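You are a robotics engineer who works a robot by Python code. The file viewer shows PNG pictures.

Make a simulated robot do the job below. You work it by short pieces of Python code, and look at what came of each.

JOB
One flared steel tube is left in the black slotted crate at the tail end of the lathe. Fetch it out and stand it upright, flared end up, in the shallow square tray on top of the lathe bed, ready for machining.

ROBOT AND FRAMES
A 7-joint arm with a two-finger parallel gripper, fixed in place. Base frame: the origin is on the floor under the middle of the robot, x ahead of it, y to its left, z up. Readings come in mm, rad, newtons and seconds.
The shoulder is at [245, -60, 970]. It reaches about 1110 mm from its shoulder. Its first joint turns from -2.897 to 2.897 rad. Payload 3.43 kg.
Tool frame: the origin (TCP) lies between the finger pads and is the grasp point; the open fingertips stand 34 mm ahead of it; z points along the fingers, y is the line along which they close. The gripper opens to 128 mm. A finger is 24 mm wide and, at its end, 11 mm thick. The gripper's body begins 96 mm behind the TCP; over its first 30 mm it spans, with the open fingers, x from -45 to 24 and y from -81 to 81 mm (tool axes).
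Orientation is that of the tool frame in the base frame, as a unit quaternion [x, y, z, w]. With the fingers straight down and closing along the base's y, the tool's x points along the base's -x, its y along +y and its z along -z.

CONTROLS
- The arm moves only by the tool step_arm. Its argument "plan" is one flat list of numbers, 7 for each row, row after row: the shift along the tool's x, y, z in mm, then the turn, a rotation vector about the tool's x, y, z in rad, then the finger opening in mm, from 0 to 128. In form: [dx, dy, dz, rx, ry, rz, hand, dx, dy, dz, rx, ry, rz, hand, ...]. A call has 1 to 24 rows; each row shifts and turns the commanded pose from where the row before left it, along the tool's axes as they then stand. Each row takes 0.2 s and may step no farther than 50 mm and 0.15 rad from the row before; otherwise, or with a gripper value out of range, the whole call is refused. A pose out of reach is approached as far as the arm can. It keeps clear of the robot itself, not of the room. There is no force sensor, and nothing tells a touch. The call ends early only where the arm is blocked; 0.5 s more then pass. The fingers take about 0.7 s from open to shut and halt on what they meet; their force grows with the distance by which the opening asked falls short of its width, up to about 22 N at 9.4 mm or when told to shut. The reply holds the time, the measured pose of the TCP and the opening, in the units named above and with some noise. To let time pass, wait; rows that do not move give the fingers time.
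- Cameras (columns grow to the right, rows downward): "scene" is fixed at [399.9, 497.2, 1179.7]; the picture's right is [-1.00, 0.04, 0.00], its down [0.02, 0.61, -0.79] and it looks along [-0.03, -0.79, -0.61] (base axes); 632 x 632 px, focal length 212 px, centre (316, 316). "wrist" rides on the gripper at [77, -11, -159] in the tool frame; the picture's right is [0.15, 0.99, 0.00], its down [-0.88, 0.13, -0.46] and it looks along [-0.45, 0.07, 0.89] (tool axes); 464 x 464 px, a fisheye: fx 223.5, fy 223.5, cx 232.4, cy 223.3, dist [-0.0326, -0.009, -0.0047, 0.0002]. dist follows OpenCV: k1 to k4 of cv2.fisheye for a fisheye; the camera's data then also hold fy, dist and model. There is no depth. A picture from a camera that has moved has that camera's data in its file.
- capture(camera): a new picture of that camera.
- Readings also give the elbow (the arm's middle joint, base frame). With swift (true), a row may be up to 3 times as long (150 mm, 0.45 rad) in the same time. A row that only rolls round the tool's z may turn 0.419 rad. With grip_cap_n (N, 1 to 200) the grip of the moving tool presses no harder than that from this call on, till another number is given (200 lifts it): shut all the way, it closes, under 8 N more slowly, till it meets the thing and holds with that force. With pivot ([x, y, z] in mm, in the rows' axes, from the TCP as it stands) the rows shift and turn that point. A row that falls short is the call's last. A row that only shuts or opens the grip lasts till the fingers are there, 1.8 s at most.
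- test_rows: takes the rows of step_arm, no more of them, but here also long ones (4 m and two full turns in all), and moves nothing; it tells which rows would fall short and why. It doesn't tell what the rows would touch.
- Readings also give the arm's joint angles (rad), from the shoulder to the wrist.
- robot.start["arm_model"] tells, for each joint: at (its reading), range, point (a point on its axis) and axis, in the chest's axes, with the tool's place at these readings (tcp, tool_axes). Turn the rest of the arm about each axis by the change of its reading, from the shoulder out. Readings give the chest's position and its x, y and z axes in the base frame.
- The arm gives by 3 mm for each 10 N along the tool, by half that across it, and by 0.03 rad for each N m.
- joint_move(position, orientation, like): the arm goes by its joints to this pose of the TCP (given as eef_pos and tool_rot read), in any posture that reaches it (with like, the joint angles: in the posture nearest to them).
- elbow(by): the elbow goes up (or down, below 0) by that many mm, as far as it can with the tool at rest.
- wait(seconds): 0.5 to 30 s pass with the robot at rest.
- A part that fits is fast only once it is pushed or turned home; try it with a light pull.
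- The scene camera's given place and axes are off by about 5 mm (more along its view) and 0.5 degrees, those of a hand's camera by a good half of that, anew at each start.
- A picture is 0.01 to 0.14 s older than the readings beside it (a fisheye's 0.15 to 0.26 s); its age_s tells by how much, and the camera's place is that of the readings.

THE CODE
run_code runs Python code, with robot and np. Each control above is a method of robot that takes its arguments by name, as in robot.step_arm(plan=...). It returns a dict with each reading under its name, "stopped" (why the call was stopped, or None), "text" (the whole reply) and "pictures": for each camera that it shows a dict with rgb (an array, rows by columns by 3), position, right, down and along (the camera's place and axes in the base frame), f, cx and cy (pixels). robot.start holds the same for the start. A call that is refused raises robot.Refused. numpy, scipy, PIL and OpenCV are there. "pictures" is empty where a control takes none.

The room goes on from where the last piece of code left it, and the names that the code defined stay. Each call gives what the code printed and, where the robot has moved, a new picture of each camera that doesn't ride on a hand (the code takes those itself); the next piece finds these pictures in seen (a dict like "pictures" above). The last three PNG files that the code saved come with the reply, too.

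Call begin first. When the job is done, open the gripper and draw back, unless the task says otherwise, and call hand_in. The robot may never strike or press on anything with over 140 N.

Request:
begin()

```text
The code runs in /workdir/runs/start0.
time_s: 0.0
eef_pos: [348.9, -277.6, 1115.8]
tool_rot: [0.0, 1.0, 0.0, 0.0]
grip_width: 128.0
joint angles: [0.972, -0.478, -0.091, 2.201, 0.187, 1.407, -1.237]
elbow: [144.7, 80.2, 1395.7]
chest position: [258.0, -0.9, 966.4]
chest axes: [[0.9999, -0.0003, -0.0136], [0.0003, 1.0, 0.0], [0.0136, 0.0, 0.9999]]
at 0 s; pictures: scene
```

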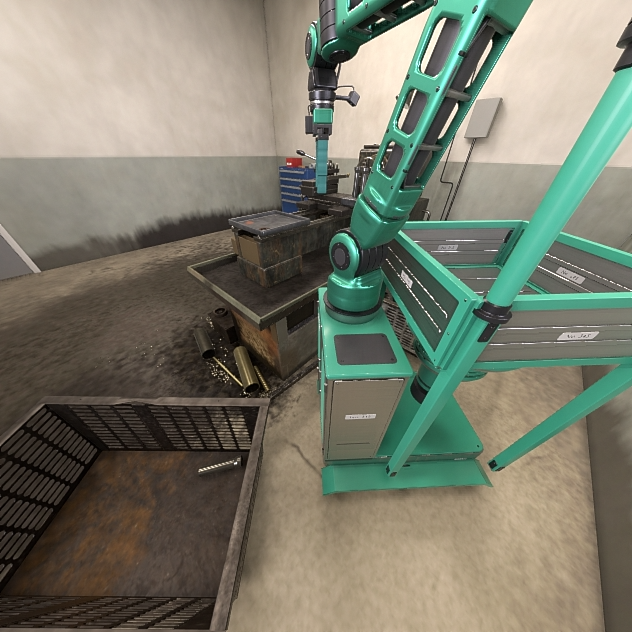

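```python
import json
from PIL import Image
s=robot.start
for k,v in s.items():
    if k=='pictures':
        for c,p in v.items():
            print(c,{a:(b if a!='rgb' else b.shape) for a,b in p.items()})
    else: print(k,v)
r=robot.capture(camera='wrist')
p=r['pictures']['wrist']
print({a:(b if a!='rgb' else b.shape) for a,b in p.items()})
print(r['text'])
Image.fromarray(p['rgb']).resize((928,928),Image.LANCZOS).save('w.png')
Image.fromarray(s['pictures']['scene']['rgb']).resize((1264,1264),Image.LANCZOS).save('s.png')
```

```text
stopped None
text time_s: 0.0
eef_pos: [348.9, -277.6, 1115.8]
tool_rot: [0.0, 1.0, 0.0, 0.0]
grip_width: 128.0
joint angles: [0.972, -0.478, -0.091, 2.201, 0.187, 1.407, -1.237]
elbow: [144.7, 80.2, 1395.7]
chest position: [258.0, -0.9, 966.4]
chest axes: [[0.9999, -0.0003, -0.0136], [0.0003, 1.0, 0.0], [0.0136, 0.0, 0.9999]]
time_s 0.0
eef_pos [348.9, -277.6, 1115.8]
tool_rot [0.0, 1.0, 0.0, 0.0]
grip_width 128.0
joint angles [0.972, -0.478, -0.091, 2.201, 0.187, 1.407, -1.237]
elbow [144.7, 80.2, 1395.7]
chest position [258.0, -0.9, 966.4]
chest axes [[0.9999, -0.0003, -0.0136], [0.0003, 1.0, 0.0], [0.0136, 0.0, 0.9999]]
scene {'position': array([ 399.9,  497.2, 1179.7]), 'right': array([-0.9992,  0.0392,  0.    ]), 'down': array([ 0.0241,  0.613 , -0.7897]), 'along': array([-0.031 , -0.7891, -0.6135]), 'f': 211.8, 'cx': 316.0, 'cy': 316.0, 'age_s': 0.082, 'rgb': (632, 632, 3)}
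wrist {'position': array([ 273. , -289.8, 1276. ]), 'right': array([-0.1454,  0.9893, -0.0019]), 'down': array([0.8806, 0.1303, 0.4555]), 'along': array([ 0.4509,  0.0645, -0.8902]), 'f': 223.5, 'cx': 232.4, 'cy': 223.3, 'fy': 223.5, 'dist': array([-0.0326, -0.009 , -0.0047,  0.0002]), 'model': 'fisheye', 'age_s': 0.206, 'rgb': (464, 464, 3)}
arm_model {'at': [0.97302, -0.47822, -0.09041, 2.20138, 0.1864, 1.40674, -1.23761], 'range': [[-2.86234, 2.86234], [-1.46608, 2.05949], [-2.56563, 2.56563], [0.03491, 2.56563], [-1.46608, 1.46608], [-2.00713, 2.00713], [-3.00197, 3.00197]], 'point': [[-11.2, -60.0, -146.5], [-13.2, -60.0, 3.5], [-50.3, -8.0, 124.4], [-119.6, 81.1, 425.7], [39.4, -197.4, 420.0], [67.6, -277.8, 406.8], [69.5, -277.8, 336.8]], 'axis': [[0.0136, 0.0, -0.9999], [0.8265, 0.5629, 0.0112], [-0.2711, 0.3804, 0.8842], [0.8677, 0.4943, 0.0534], [-0.0267, 0.1535, -0.9878], [0.9446, 0.3271, 0.0253], [0.0271, -0.0008, -0.9996]], 'slides': [False, False, False, False, False, False, False], 'tcp': [74.4, -278.0, 155.9], 'tool_axes': [[-0.9996, -0.0001, -0.0271], [-0.0001, 1.0, -0.0008], [0.0271, -0.0008, -0.9996]]}
{'position': array([ 273. , -289.8, 1276. ]), 'right': array([-0.1454,  0.9893, -0.0019]), 'down': array([0.8806, 0.1303, 0.4555]), 'along': array([ 0.4509,  0.0645, -0.8902]), 'f': 223.5, 'cx': 232.4, 'cy': 223.3, 'fy': 223.5, 'dist': array([-0.0326, -0.009 , -0.0047,  0.0002]), 'model': 'fisheye', 'age_s': 0.206, 'rgb': (464, 464, 3)}
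taken
at 0 s; pictures: w.png, s.png
```

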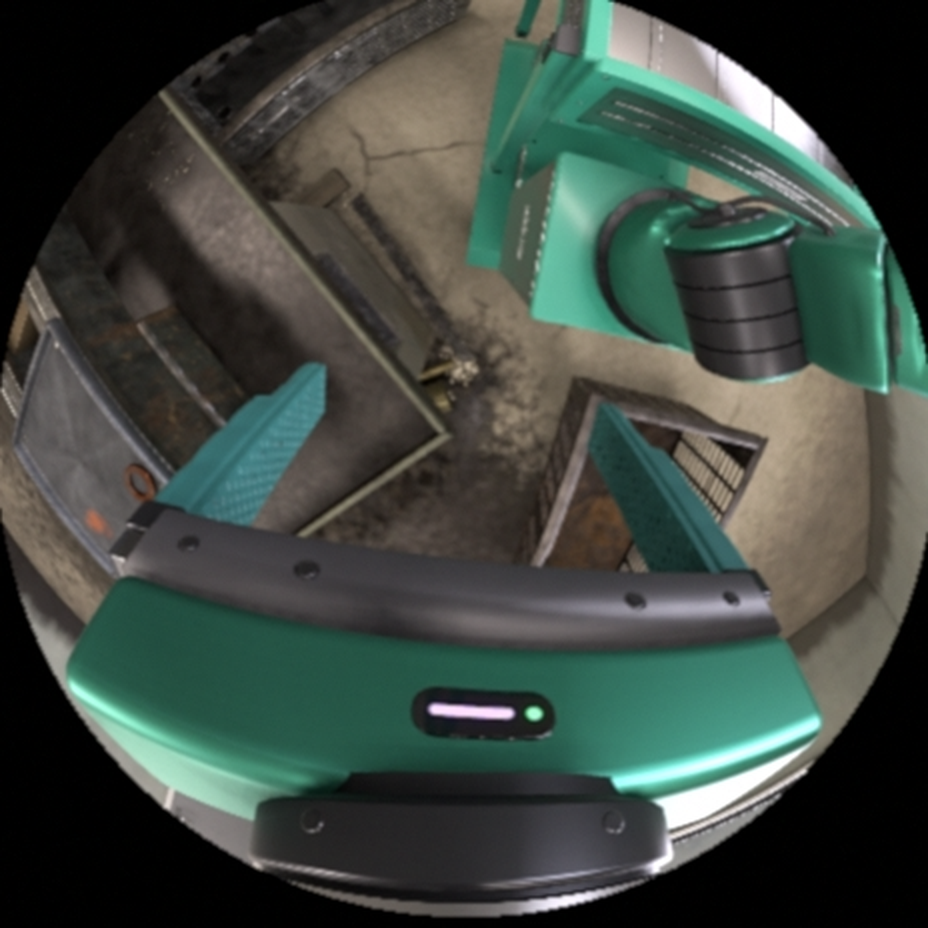

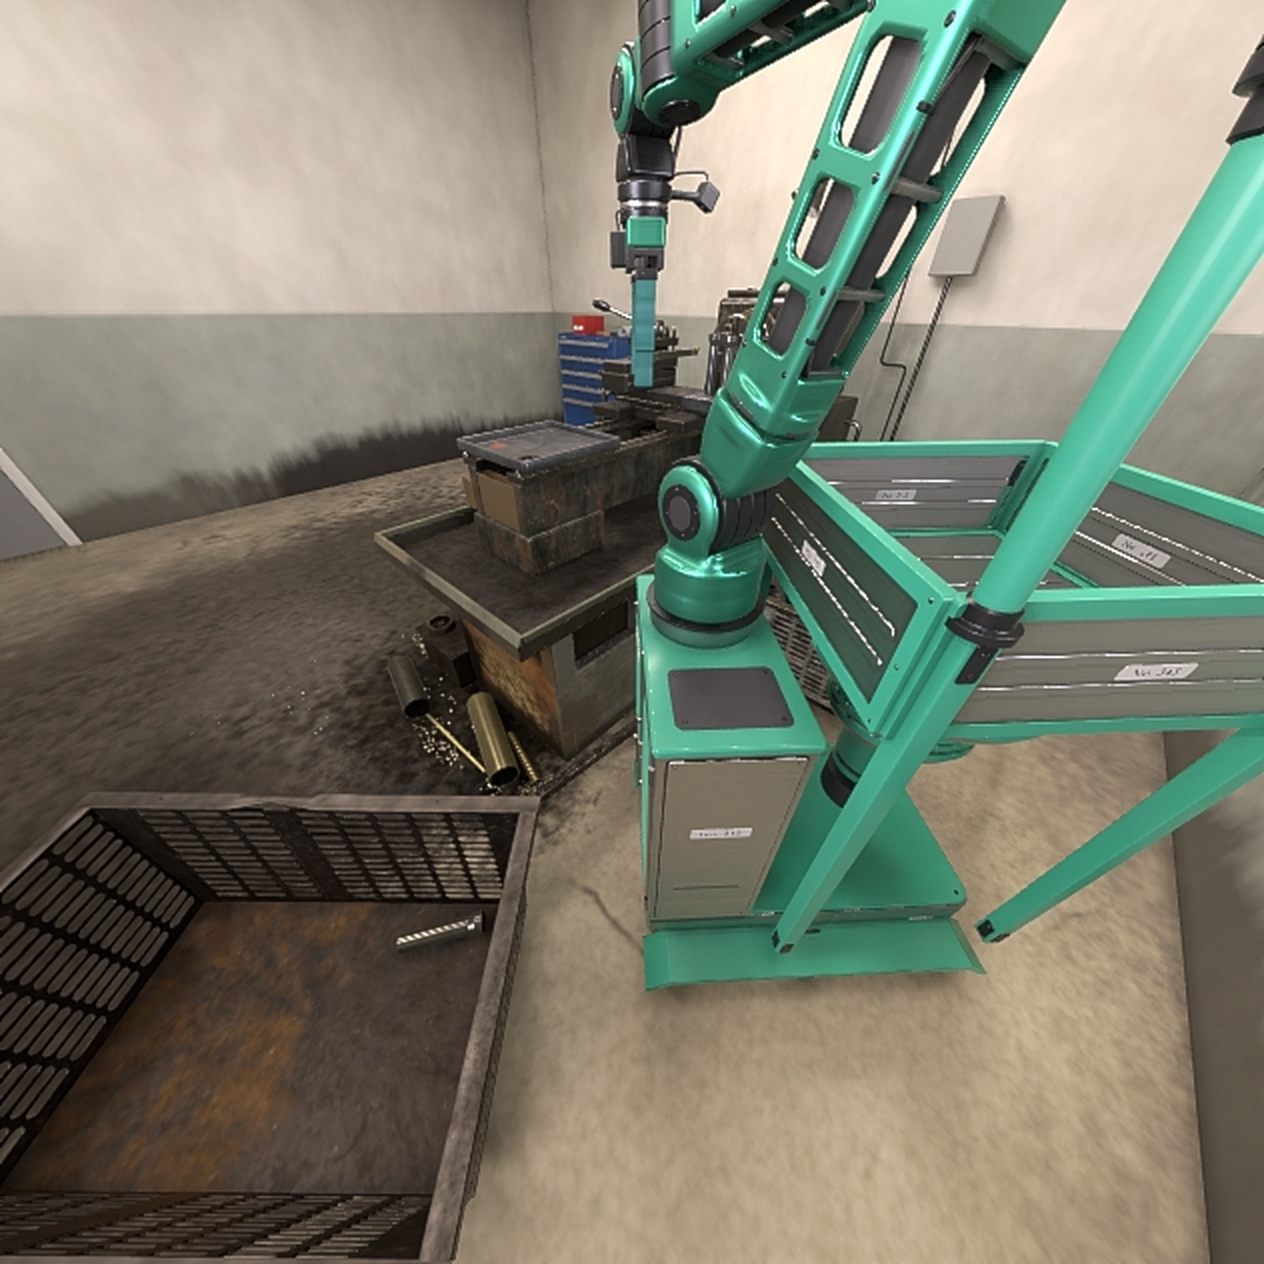

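```python
import cv2
from scipy.spatial.transform import Rotation as Rot
np.set_printoptions(precision=3,suppress=True,linewidth=150)
def ray(p,u,v):
    if p.get('model')=='fisheye':
        K=np.array([[p['f'],0,p['cx']],[0,p['fy'],p['cy']],[0,0,1.]])
        x=(u-p['cx'])/p['f'];y=(v-p['cy'])/p['fy'];td=np.hypot(x,y);k=p['dist'];th=td
        for i in range(30):
            f=th*(1+k[0]*th**2+k[1]*th**4+k[2]*th**6+k[3]*th**8)-td
            df=1+3*k[0]*th**2+5*k[1]*th**4+7*k[2]*th**6+9*k[3]*th**8
            th-=f/df
        s_=np.sin(th)/max(td,1e-9)
        d=p['right']*x*s_+p['down']*y*s_+p['along']*np.cos(th)
    else:
        d=p['right']*(u-p['cx'])/p['f']+p['down']*(v-p['cy'])/p['f']+p['along']
    return np.array(p['position'],float),d/np.linalg.norm(d)
def proj(p,P):
    P=np.atleast_2d(np.array(P,float))-p['position']
    x=P@p['right'];y=P@p['down'];z=P@p['along']
    if p.get('model')=='fisheye':
        r=np.hypot(x,y);th=np.arctan2(r,z);k=p['dist']
        td=th*(1+k[0]*th**2+k[1]*th**4+k[2]*th**6+k[3]*th**8)
        return np.stack([p['cx']+p['f']*td*x/np.maximum(r,1e-9),p['cy']+p['fy']*td*y/np.maximum(r,1e-9)],1)
    return np.stack([p['cx']+p['f']*x/z,p['cy']+p['f']*y/z],1)
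def onz(p,u,v,z):
    o,d=ray(p,u,v);return o+d*(z-o[2])/d[2]
def tri(obs):
    A=np.zeros((3,3));b=np.zeros(3);R=[]
    for p,u,v in obs:
        o,d=ray(p,u,v);M=np.eye(3)-np.outer(d,d);A+=M;b+=M@o;R.append((o,M))
    X=np.linalg.solve(A,b)
    return X,[round(float(np.linalg.norm(M@(X-o))),1) for o,M in R]
def crop(p,u0,v0,u1,v1,name,sc=None,gamma=1.0,grid=True):
    im=p['rgb'][v0:v1,u0:u1]
    if sc is None: sc=max(1,int(1000/max(u1-u0,v1-v0)))
    im=(255*(im/255.)**gamma).astype(np.uint8)
    im=cv2.resize(im,None,fx=sc,fy=sc,interpolation=cv2.INTER_CUBIC)
    im=np.ascontiguousarray(im)
    if grid:
        st=10 if (u1-u0)<=160 else (20 if (u1-u0)<=320 else 50)
        for u in range((u0//st+1)*st,u1,st):
            x=int((u-u0+0.5)*sc);cv2.line(im,(x,0),(x,10),(255,255,0),1);cv2.putText(im,str(u),(x-12,24),0,0.4,(255,255,0),1)
        for v in range((v0//st+1)*st,v1,st):
            y=int((v-v0+0.5)*sc);cv2.line(im,(0,y),(10,y),(255,255,0),1);cv2.putText(im,str(v),(12,y+4),0,0.4,(255,255,0),1)
    Image.fromarray(im).save(name)
S0=robot.start['pictures']['scene'];W0=p
crop(S0,170,380,290,500,'a.png',gamma=0.7)
crop(S0,210,180,350,300,'b.png',gamma=0.7)
for nm,(u,v) in dict(crateTR=(270,399),crateTL=(44,398),tubeL=(198,471),tubeR=(240,461),floorTL=(101,451)).items():
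    print(nm,[onz(S0,u,v,z) for z in (0,100,200,400,500)])
print(tri([(S0,269,399),(W0,288,189)]))
print(tri([(S0,260,321),(W0,224,218)]))
```

```text
crateTR [array([ 649.725, -215.236,    0.   ]), array([ 628.548, -154.845,  100.   ]), array([607.371, -94.454, 200.   ]), array([565.017,  26.329, 400.   ]), array([543.84,  86.72, 500.  ])]
crateTL [array([2018.883, -275.52 ,    0.   ]), array([1881.646, -210.019,  100.   ]), array([1744.409, -144.517,  200.   ]), array([1469.935,  -13.515,  400.   ]), array([1332.699,   51.987,  500.   ])]
tubeL [array([937.876, 138.432,   0.   ]), array([892.273, 168.844, 100.   ]), array([846.67 , 199.256, 200.   ]), array([755.465, 260.079, 400.   ]), array([709.862, 290.491, 500.   ])]
tubeR [array([751.562, 105.204,   0.   ]), array([721.752, 138.432, 100.   ]), array([691.943, 171.661, 200.   ]), array([632.324, 238.118, 400.   ]), array([602.515, 271.346, 500.   ])]
floorTL [array([1454.757,   34.372,    0.   ]), array([1365.339,   73.605,  100.   ]), array([1275.922,  112.838,  200.   ]), array([1097.087,  191.303,  400.   ]), array([1007.67 ,  230.536,  500.   ])]
(array([559.38 ,  -1.816, 345.904]), [20.9, 20.9])
(array([ 624.633, -270.853,  558.938]), [4.6, 4.6])
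at 0 s; pictures: a.png, b.png
```

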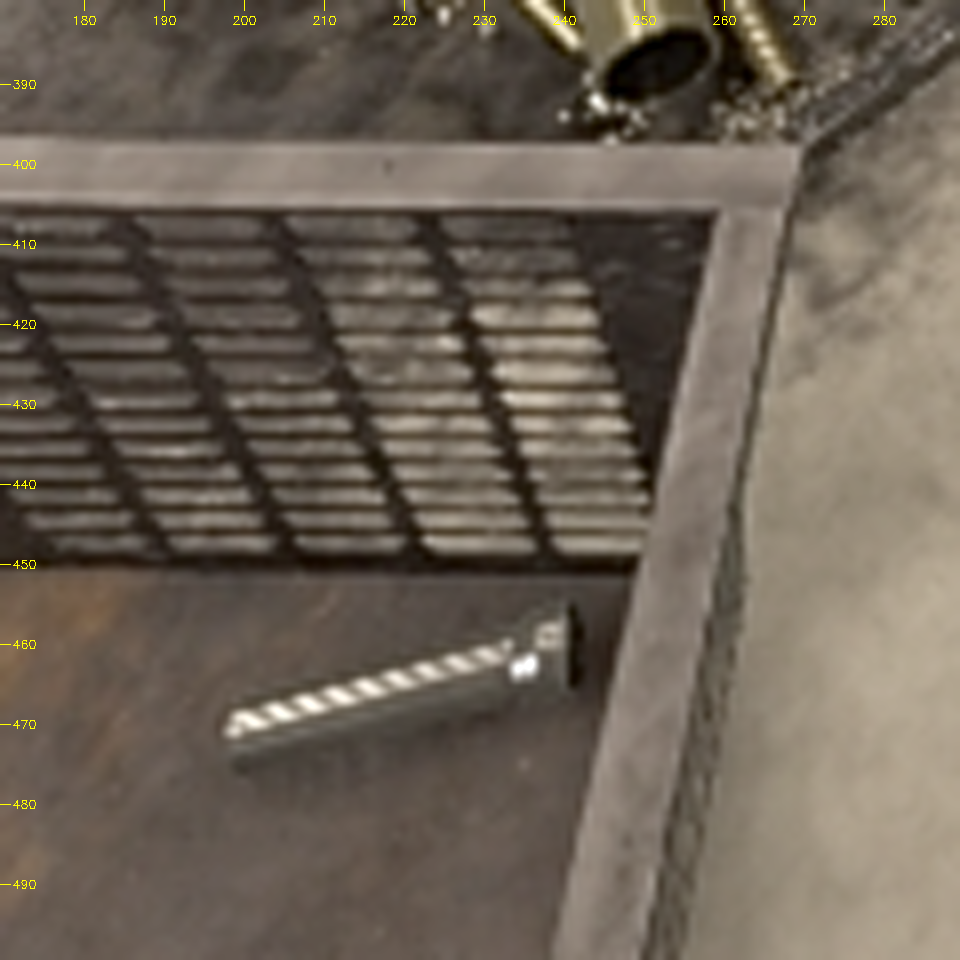

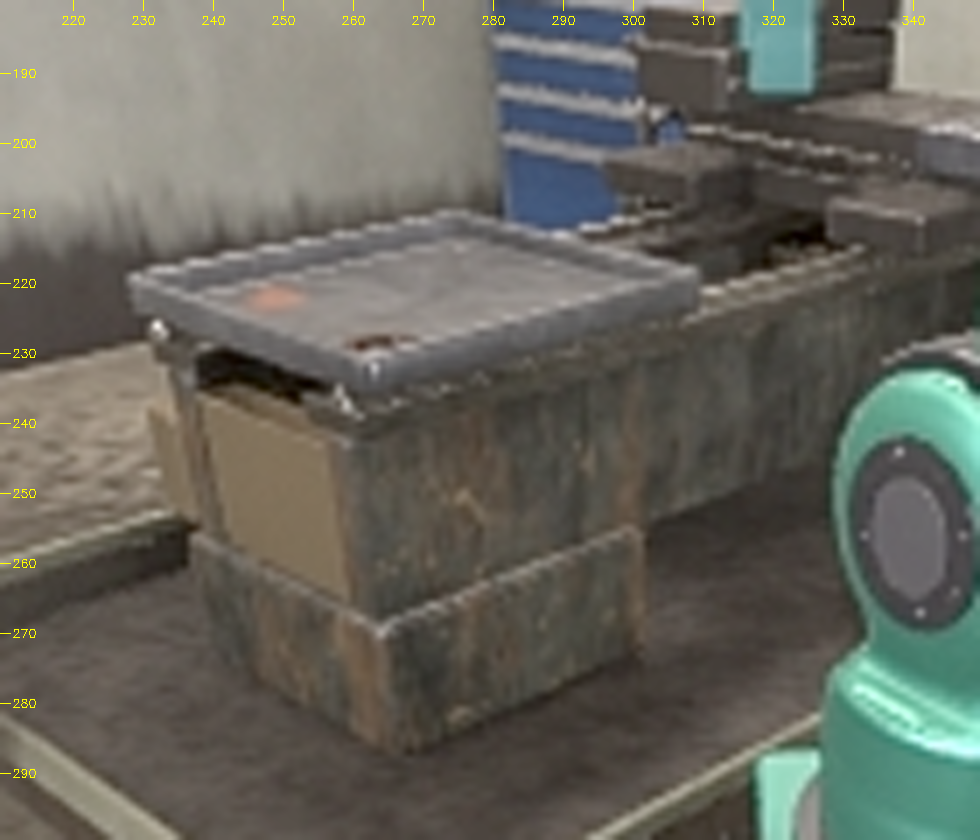

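```python
AM=robot.start['arm_model']
CH=np.array(robot.start['chest position']);CA=np.array(robot.start['chest axes']).T
def fk(q,full=False):
    R=np.eye(3);t=np.zeros(3);pts=[];axs=[]
    for i in range(7):
        a=np.array(AM['axis'][i]);a=a/np.linalg.norm(a);pt=np.array(AM['point'][i])
        pts.append(CH+CA@(R@pt+t));axs.append(CA@R@a)
        Ri=Rot.from_rotvec(a*(q[i]-AM['at'][i])).as_matrix()
        t=R@(pt-Ri@pt)+t;R=R@Ri
    P=CH+CA@(R@np.array(AM['tcp'])+t);Rt=CA@R@np.array(AM['tool_axes']).T
    return (P,Rt,np.array(pts),np.array(axs)) if full else (P,Rt)
print(fk(robot.start['joint angles'],True))
last=robot.start
def upd(r):
    global last
    last=r;return r
def pose(r=None):
    r=r or last
    return np.array(r['eef_pos'],float),Rot.from_quat(r['tool_rot']).as_matrix()
def show(r=None):
    r=r or last
    P,R=pose(r)
    print('t',r['time_s'],'P',P,'x',R[:,0],'z',R[:,2],'grip',r['grip_width'],'stopped',r['stopped'],'\n  q',r['joint angles'],'elbow',r['elbow'])
CMD=[*pose()];HAND=[128.]
def mkrows(P0,R0,P1,R1,hand,step=40,ang=0.12,n=None):
    rv=Rot.from_matrix(R0.T@R1).as_rotvec()
    if n is None: n=max(1,int(np.ceil(max(np.linalg.norm(P1-P0)/step,np.linalg.norm(rv)/ang))))
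    rows=[];R=R0.copy()
    for i in range(n):
        d=R.T@((P1-P0)/n);rows.append([*d,*(rv/n),hand]);R=R@Rot.from_rotvec(rv/n).as_matrix()
    return rows
def flat(rows): return [float(x) for r in rows for x in r]
def test(P1,R1):
    rows=mkrows(*CMD,np.array(P1,float),R1,HAND[0],n=12)
    print(robot.test_rows(plan=flat(rows))['text'])
def goto(P1,R1=None,hand=None,step=40,ang=0.12,quiet=False,**kw):
    if R1 is None:R1=CMD[1]
    if hand is not None:HAND[0]=hand
    P1=np.array(P1,float)
    rows=mkrows(*CMD,P1,R1,HAND[0],step,ang)
    for i in range(0,len(rows),24):
        r=upd(robot.step_arm(plan=flat(rows[i:i+24]),**kw))
        if r['stopped']:
            print('STOPPED',r['text']);CMD[:]=pose();return r
    CMD[:]=[P1,R1]
    if not quiet:
        show();P,R=pose();print('  err',P-P1,Rot.from_matrix(R@R1.T).as_rotvec())
    return r
def Rzx(z,x):
    z=np.array(z,float);z/=np.linalg.norm(z);x=np.array(x,float);x-=z*(x@z);x/=np.linalg.norm(x)
    return np.stack([x,np.cross(z,x),z],1)
def cap(name=None,cam='wrist',gamma=0.8):
    p=robot.capture(camera=cam)['pictures'][cam]
    if name: crop(p,0,0,p['rgb'].shape[1],p['rgb'].shape[0],name,sc=2,gamma=gamma)
    return p
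print(tri([(S0,263,232),(W0,82,244)]))
print(tri([(S0,309,218),(W0,27,160)]))
print(tri([(S0,263,229),(W0,70,241)]))
print(tri([(S0,248,222),(W0,48,261)]))
test([560,-380,1120],CMD[1])
```

```text
(array([ 334.474, -278.985, 1121.362]), array([[-1.   ,  0.001,  0.014],
       [ 0.001,  1.   , -0.001],
       [-0.014, -0.001, -1.   ]]), array([[ 244.791,  -60.897,  820.067],
       [ 244.831,  -60.896,  970.079],
       [ 209.356,   -8.943, 1091.485],
       [ 144.113,   80.044, 1393.721],
       [ 303.072, -198.427, 1385.904],
       [ 331.06 , -278.839, 1372.329],
       [ 332.015, -278.824, 1302.31 ]]), array([[ 0.   , -0.   , -1.   ],
       [ 0.826,  0.563, -0.   ],
       [-0.259,  0.38 ,  0.888],
       [ 0.868,  0.494,  0.042],
       [-0.04 ,  0.153, -0.987],
       [ 0.945,  0.327,  0.013],
       [ 0.014, -0.001, -1.   ]]))
(array([ 631.46 , -677.176,  837.396]), [5.9, 5.9])
(array([ 379.675, -856.96 ,  863.555]), [9.3, 9.3])
(array([ 637.218, -731.858,  835.361]), [9.6, 9.6])
(array([ 756.694, -897.204,  832.112]), [8.3, 8.3])
every row is in reach
at 0 s; pictures: scene
```

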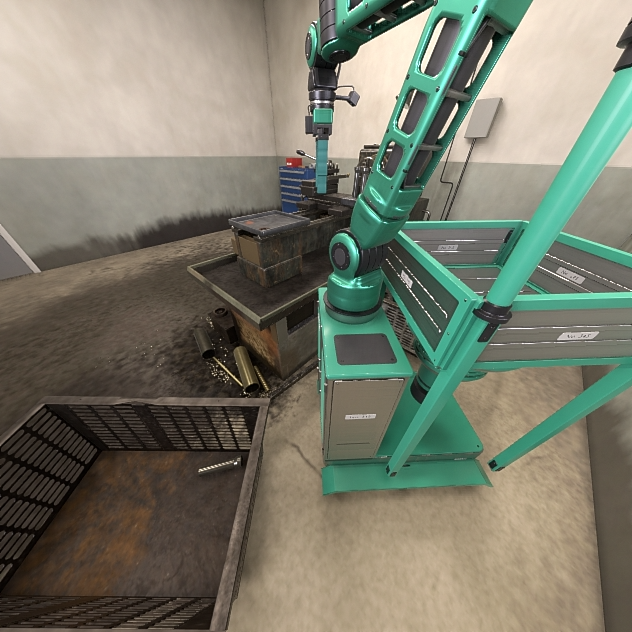

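```python
goto([560,-600,1150])
W1=cap('a.png')
R=Rzx([0.1,-0.35,-0.93],[-1,-0.3,0])
test([600,-780,1120],R)
```

```text
t 3.1 P [ 562.  -598.  1154.3] x [-1.  0. -0.] z [ 0.    -0.002 -1.   ] grip 128.0 stopped None 
  q [1.105, 0.393, 0.016, 1.189, -0.22, 1.553, -0.871] elbow [341.4, -250.4, 1377.9]
  err [2.  2.  4.3] [-0.002  0.     0.   ]
every row is in reach
at 3 s; pictures: scene, a.png
```

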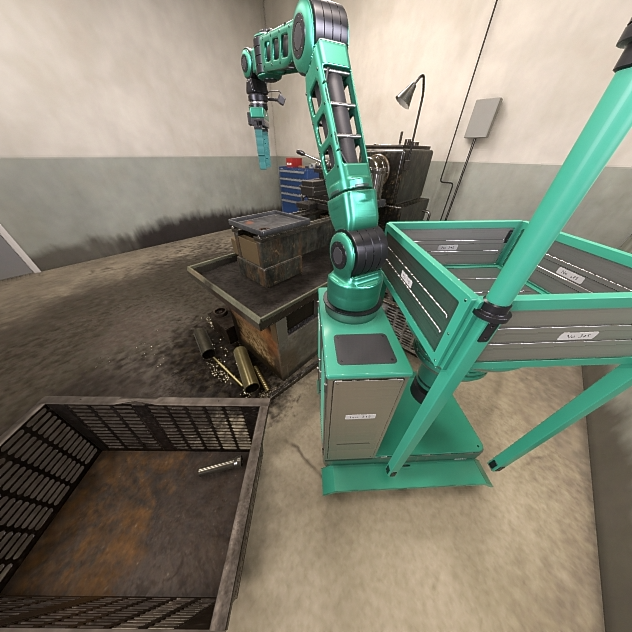

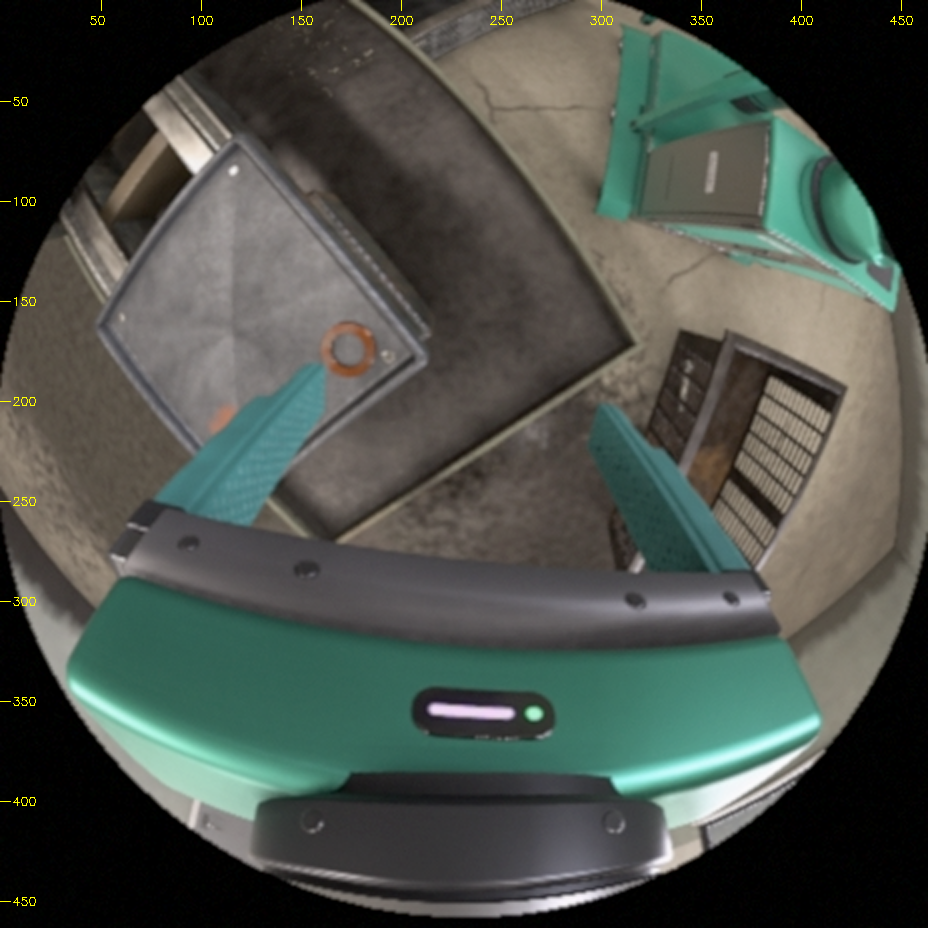

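```python
goto([690,-800,1060],Rzx([0.0,-0.35,-0.93],[-1,-0.3,0]))
robot.wait(seconds=0.5)
W2=cap('a.png')
goto([700,-700,1000],Rzx([0.15,-0.55,-0.8],[-0.6,-0.8,0.3]))
robot.wait(seconds=0.5)
W3=cap('b.png')
```

```text
t 5.0 P [ 690.7 -801.5 1063.8] x [-0.963 -0.252  0.1  ] z [-0.005 -0.352 -0.936] grip 128.0 stopped None 
  q [0.956, 0.937, -0.251, 0.48, -0.269, 1.41, -1.075] elbow [461.6, -385.4, 1208.6]
  err [ 0.7 -1.5  3.8] [ 0.     0.005 -0.001]
t 7.3 P [ 698.3 -699.6 1001.6] x [-0.593 -0.71   0.379] z [ 0.154 -0.563 -0.812] grip 128.0 stopped None 
  q [0.372, 0.637, -0.887, 1.499, -0.358, 0.522, -1.679] elbow [505.5, -195.2, 1319.6]
  err [-1.7  0.4  1.6] [-0.004 -0.     0.002]
at 8 s; pictures: scene, a.png, b.png
```

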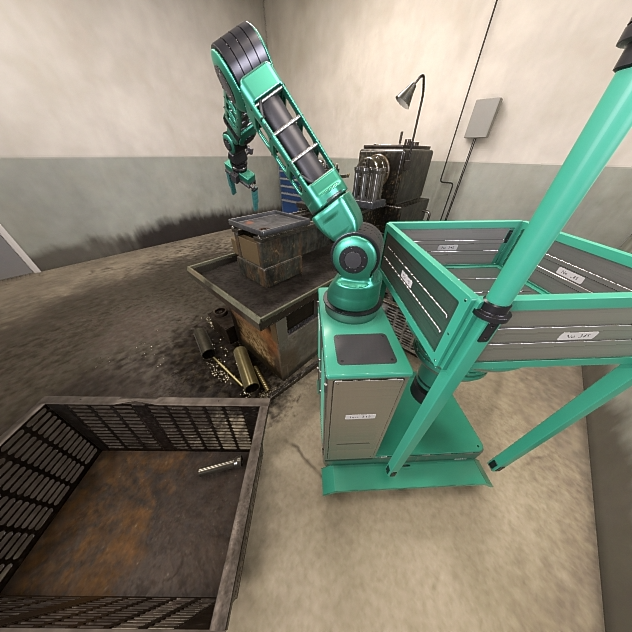

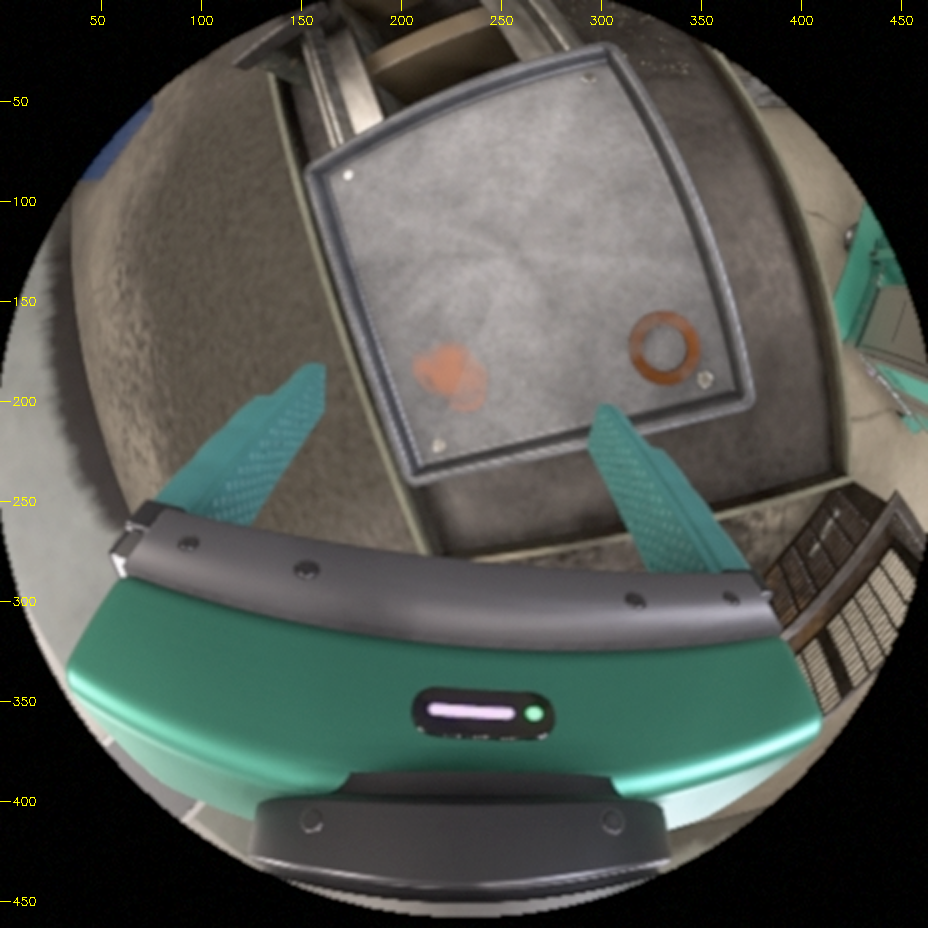

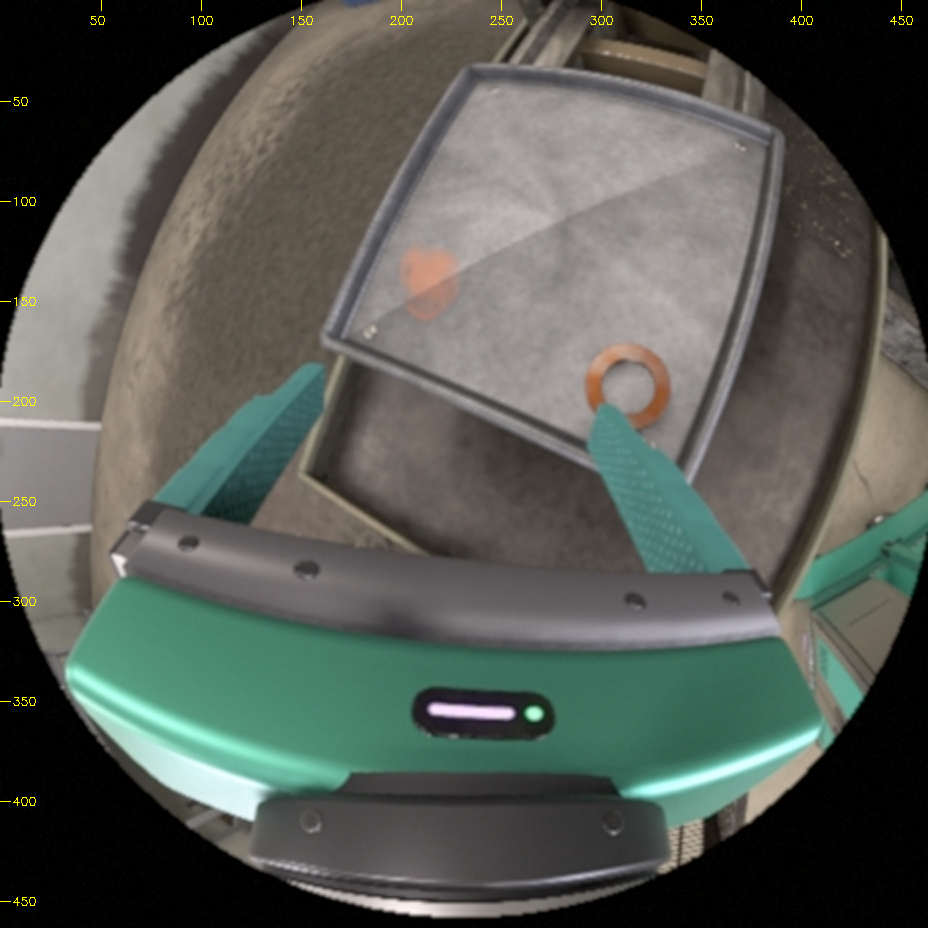

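```python
def h(p,x,y): return (p,(x+0.5)/2-0.5,(y+0.5)/2-0.5)
print('A',tri([h(W1,233,170),h(W2,589,77),h(W3,740,146)]))
print('B',tri([h(W1,122,317),h(W2,348,175),h(W3,494,91)]))
print('C',tri([h(W2,438,444),h(W3,370,331)]))
print('D',tri([h(W1,388,356),h(W2,705,379)]))
print('ring',tri([h(W1,348,349),h(W2,664,348),h(W3,628,386)]))
print('cornerA',tri([h(W1,236,136),h(W2,614,48),h(W3,780,132)]))
print('cornerB',tri([h(W1,100,325),h(W2,309,171),h(W3,468,68)]))
print('cornerC',tri([h(W2,413,480),h(W3,325,342)]))
print('cornerD',tri([h(W1,425,358),h(W2,750,403)]))
```

```text
A (array([ 412.498, -891.217,  825.043]), [2.7, 2.2, 2.8])
B (array([  600.752, -1086.162,   817.933]), [0.3, 0.7, 0.9])
C (array([ 821.8  , -864.465,  821.075]), [1.7, 1.7])
D (array([ 628.32 , -675.481,  830.878]), [2.2, 2.2])
ring (array([ 626.21 , -721.598,  828.637]), [3.3, 1.6, 1.9])
cornerA (array([ 375.367, -877.55 ,  854.094]), [3.9, 3.4, 0.6])
cornerB (array([  608.875, -1125.033,   837.73 ]), [3.6, 1.1, 3.2])
cornerC (array([ 860.808, -867.354,  843.334]), [1.6, 1.6])
cornerD (array([ 621.648, -632.438,  846.487]), [3.1, 3.1])
at 8 s; pictures: none, as the robot has not moved
```

```python
RD=Rzx([0,0,-1],[-1,0,0])
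goto([700,-350,1050],RD)
goto([800,100,900],RD)
robot.wait(seconds=0.5)
W4=cap('a.png')
```

```text
t 10.2 P [ 699.3 -350.5 1050.5] x [-1.    -0.002  0.002] z [-0.002 -0.004 -1.   ] grip 128.0 stopped None 
  q [0.262, 0.211, -0.433, 1.719, -0.262, 1.206, -0.442] elbow [368.8, -110.9, 1408.2]
  err [-0.7 -0.5  0.5] [-0.004  0.002  0.002]
t 13.3 P [800.9  98.8 903. ] x [-1.    -0.004  0.004] z [-0.004 -0.002 -1.   ] grip 128.0 stopped None 
  q [-0.279, 0.4, 0.017, 1.812, 0.023, 0.92, 0.274] elbow [454.1, 0.3, 1373.7]
  err [ 0.9 -1.2  3. ] [-0.002  0.004  0.004]
at 14 s; pictures: scene, a.png
```

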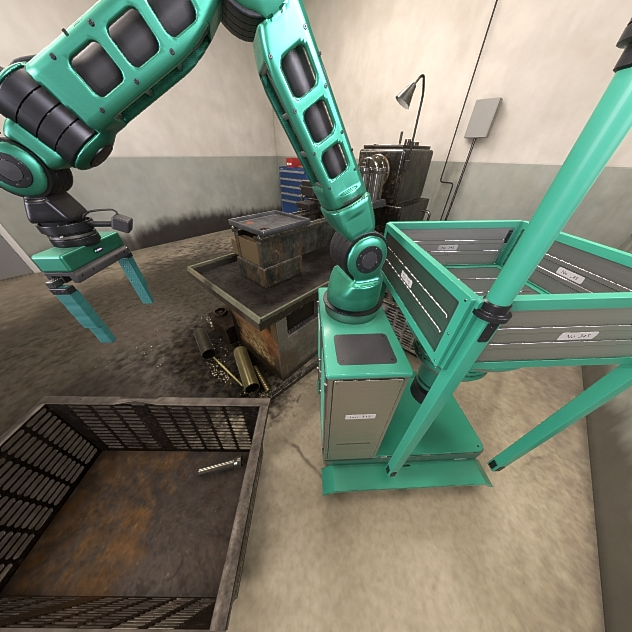

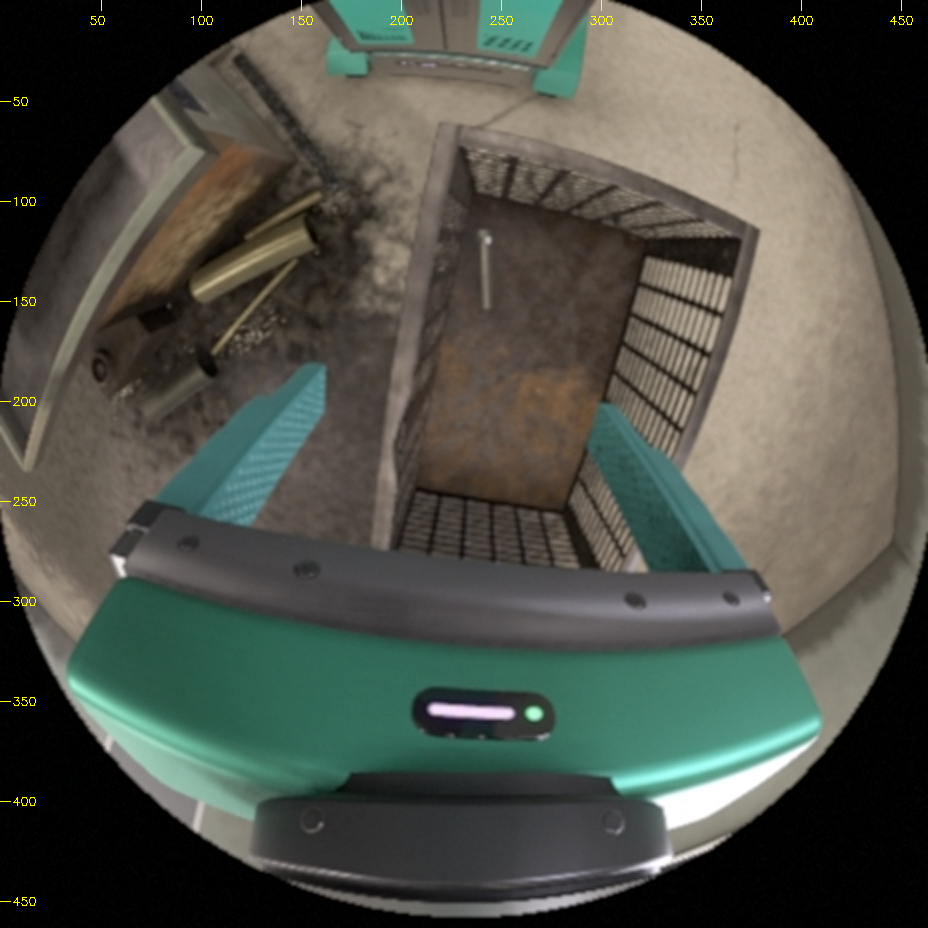

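```python
print('rim outer corner',tri([(S0,269.5,397.5),h(W4,440,123),h(W1,727,331)]))
print('rim inner corner',tri([(S0,259,405.5),h(W4,459,145)]))
print('flare',tri([(S0,241,460),h(W4,485,231)]))
print('plain',tri([(S0,198.5,472.5),h(W4,487,309)]))
print('floor far corner',tri([(S0,101,451),h(W4,416,489)]))
print('floor corner+y',[onz(W4,*h(W4,645,238)[1:],z) for z in (50,100,150)])
print('rim corner +y',tri([h(W4,759,230),h(W1,846,387)]))
crop(W4,200,50,320,170,'a.png',gamma=0.7)
```

```text
rim outer corner (array([555.528,  22.65 , 405.182]), [11.1, 5.7, 7.2])
rim inner corner (array([592.579,  62.592, 427.08 ]), [6.6, 6.6])
flare (array([709.507, 131.491, 107.048]), [8.7, 8.7])
plain (array([882.242, 165.563,  91.845]), [11.2, 11.2])
floor far corner (array([1374.172,   60.715,   76.152]), [10.9, 10.9])
floor corner+y [array([630.966, 496.615,  50.   ]), array([635.577, 476.434, 100.   ]), array([640.188, 456.252, 150.   ])]
rim corner +y (array([573.529, 574.646, 388.754]), [4.2, 4.2])
at 14 s; pictures: a.png
```

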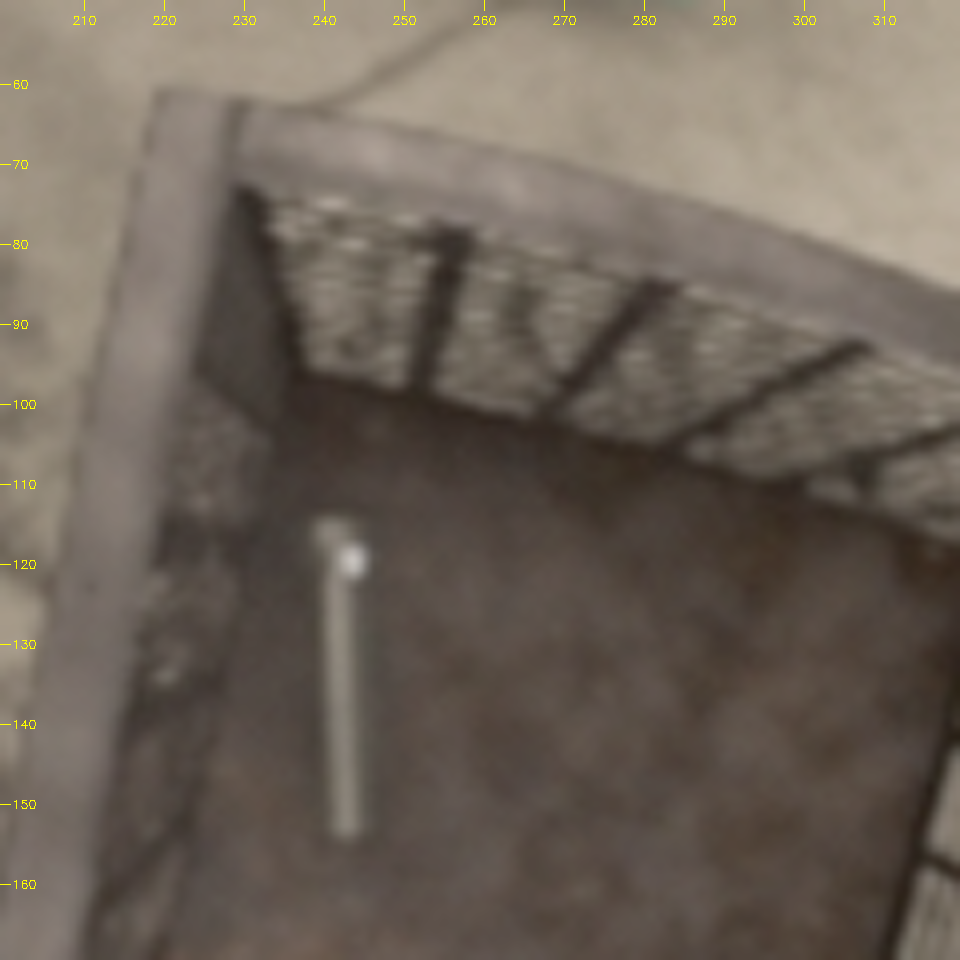

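```python
goto([850,280,600],RD)
robot.wait(seconds=0.5)
W5=cap('a.png')
goto([860,260,380],RD)
robot.wait(seconds=0.5)
W6=cap('b.png')
```

```text
t 16.6 P [848.8 283.7 602.1] x [-1.    -0.004  0.002] z [-0.002 -0.004 -1.   ] grip 128.0 stopped None 
  q [-0.482, 1.037, 0.086, 1.475, 0.099, 0.618, 0.464] elbow [611.4, 137.7, 1165.6]
  err [-1.2  3.7  2.1] [-0.004  0.002  0.004]
t 18.8 P [859.4 260.  382.6] x [-1.    -0.004  0.004] z [-0.004 -0.004 -1.   ] grip 128.0 stopped None 
  q [-0.459, 1.457, 0.065, 1.189, 0.079, 0.487, 0.426] elbow [653.1, 148.2, 984.5]
  err [-0.6  0.   2.6] [-0.004  0.004  0.004]
at 19 s; pictures: scene, a.png, b.png
```

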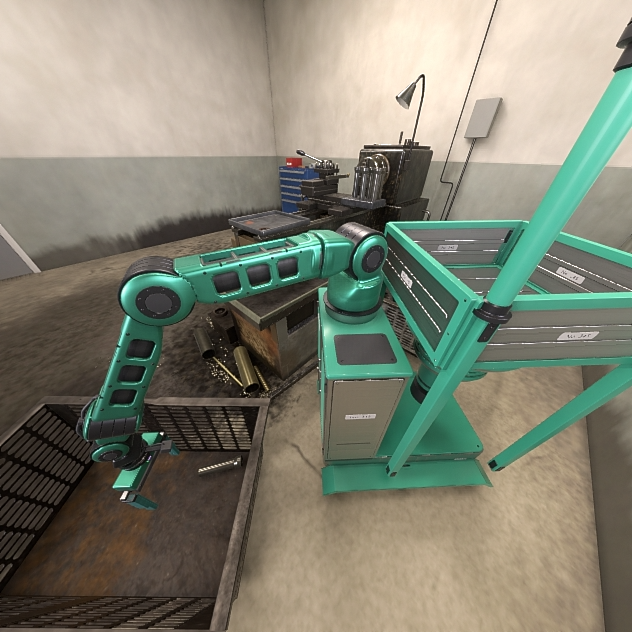

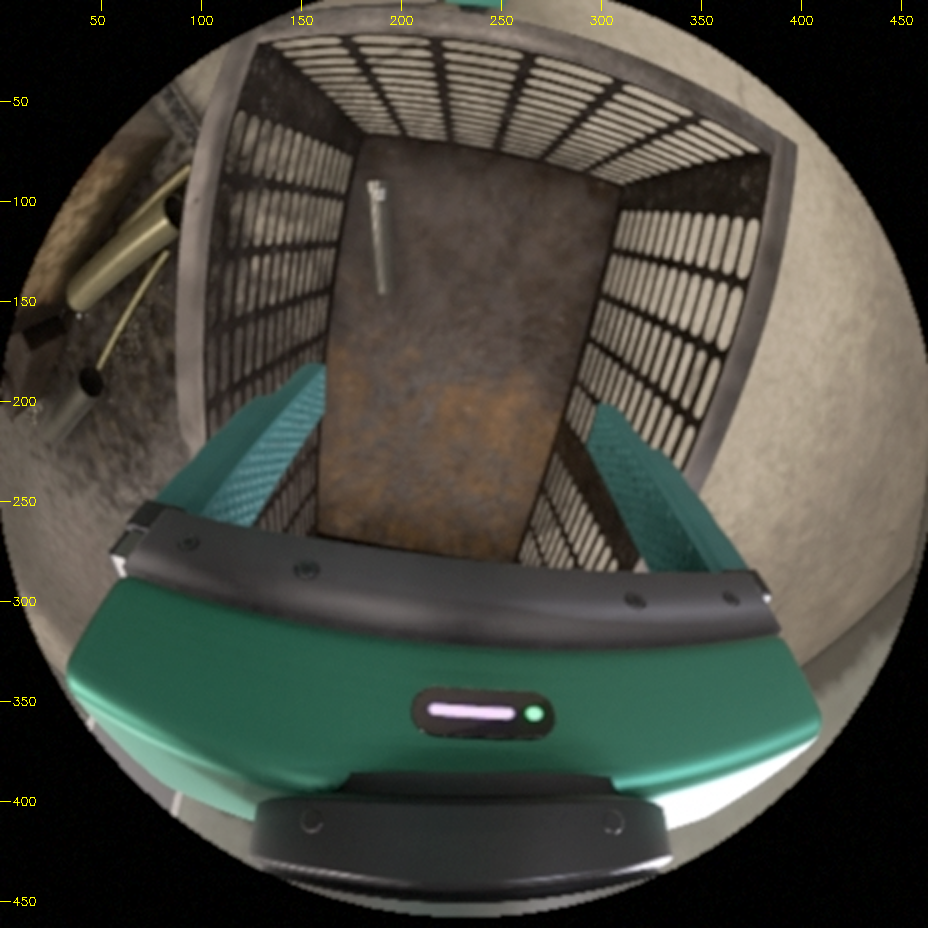

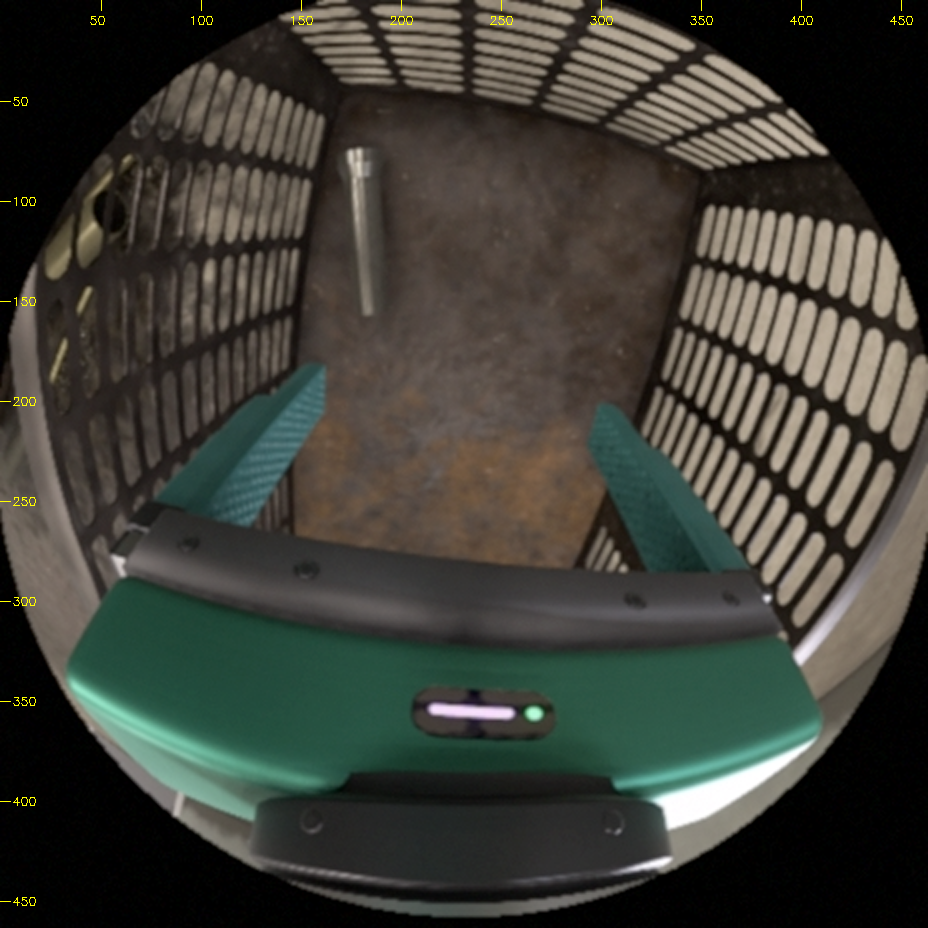

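```python
goto([810,340,290],RD)
robot.wait(seconds=0.5)
W7=cap()
goto([810,200,290],RD)
robot.wait(seconds=0.5)
W8=cap()
crop(W7,0,0,464,464,'a.png',sc=2,gamma=0.7)
crop(W8,0,0,464,464,'b.png',sc=2,gamma=0.7)
```

```text
t 20.5 P [811.9 341.2 292.7] x [-1.    -0.004  0.002] z [-0.002 -0.006 -1.   ] grip 128.0 stopped None 
  q [-0.585, 1.672, 0.112, 0.942, 0.138, 0.515, 0.501] elbow [615.0, 192.8, 882.5]
  err [1.9 1.2 2.7] [-0.006  0.002  0.004]
t 22.2 P [807.8 201.8 294.2] x [-1.    -0.004  0.   ] z [ 0.    -0.002 -1.   ] grip 128.0 stopped None 
  q [-0.414, 1.569, 0.049, 1.274, 0.056, 0.286, 0.394] elbow [660.7, 122.4, 930.3]
  err [-2.2  1.8  4.2] [-0.002  0.     0.004]
at 23 s; pictures: scene, a.png, b.png
```

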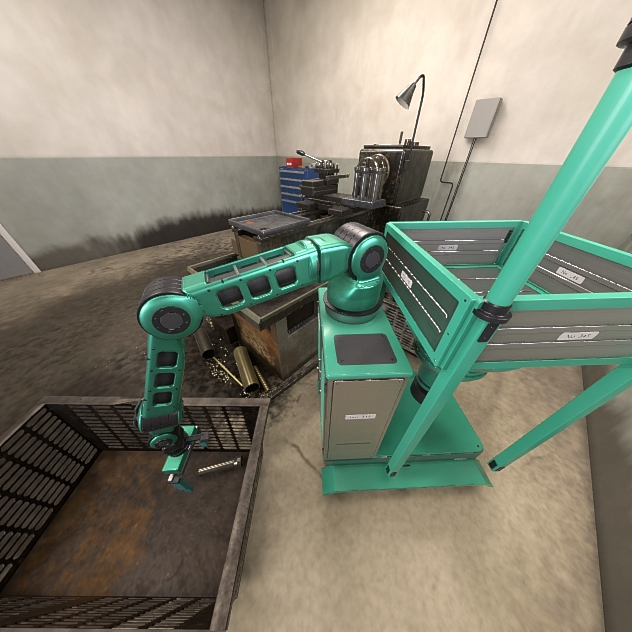

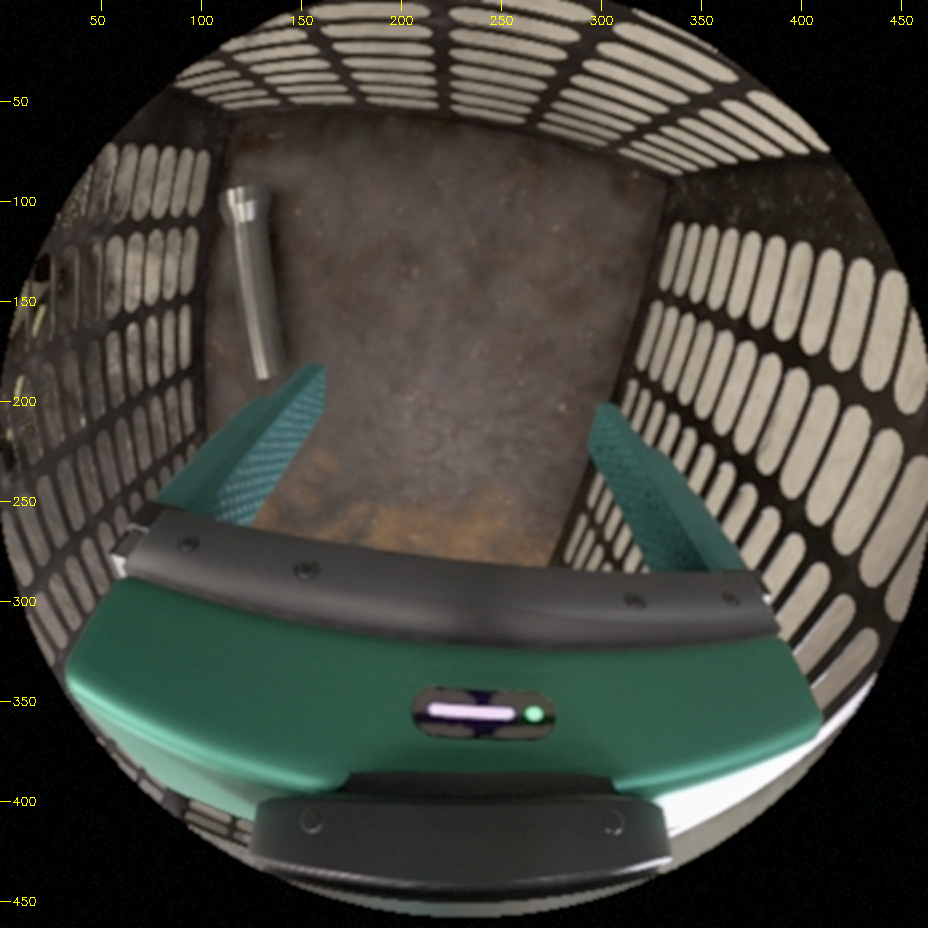

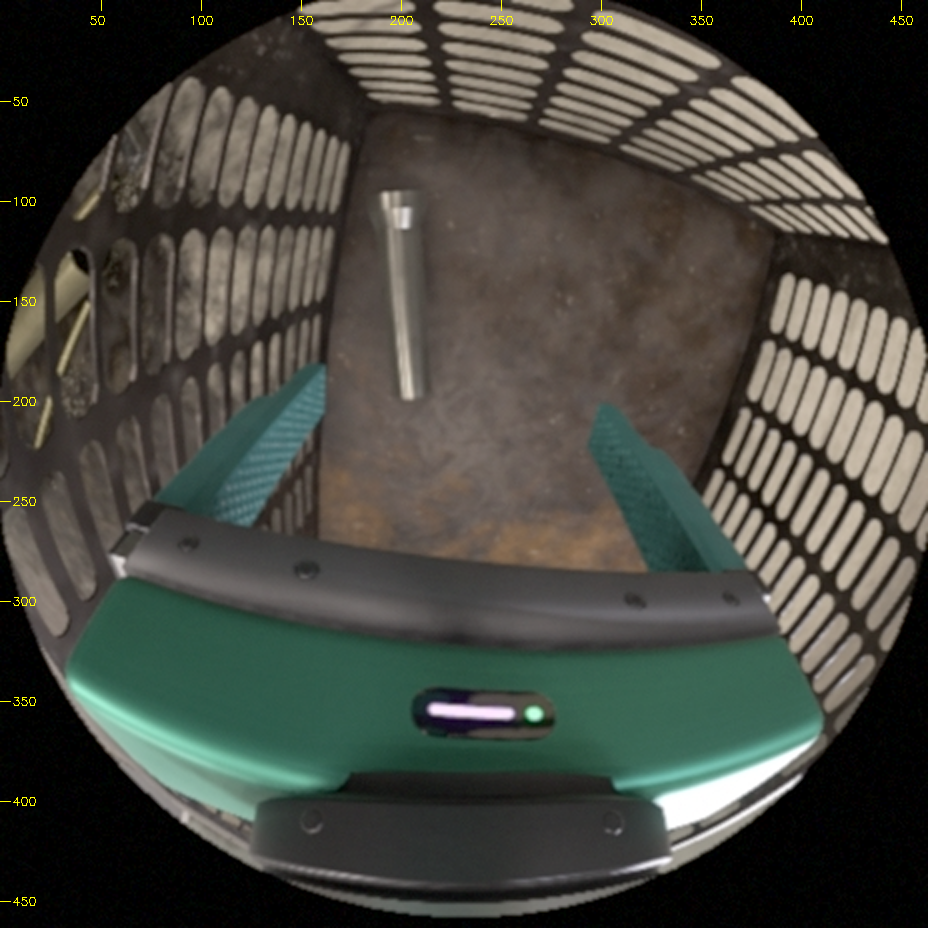

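```python
crop(W7,70,80,190,200,'a.png',gamma=0.6)
crop(W8,140,85,260,205,'b.png',gamma=0.6)
crop(W6,130,60,240,170,'c.png',gamma=0.6)
```

```text
at 23 s; pictures: a.png, b.png, c.png
```

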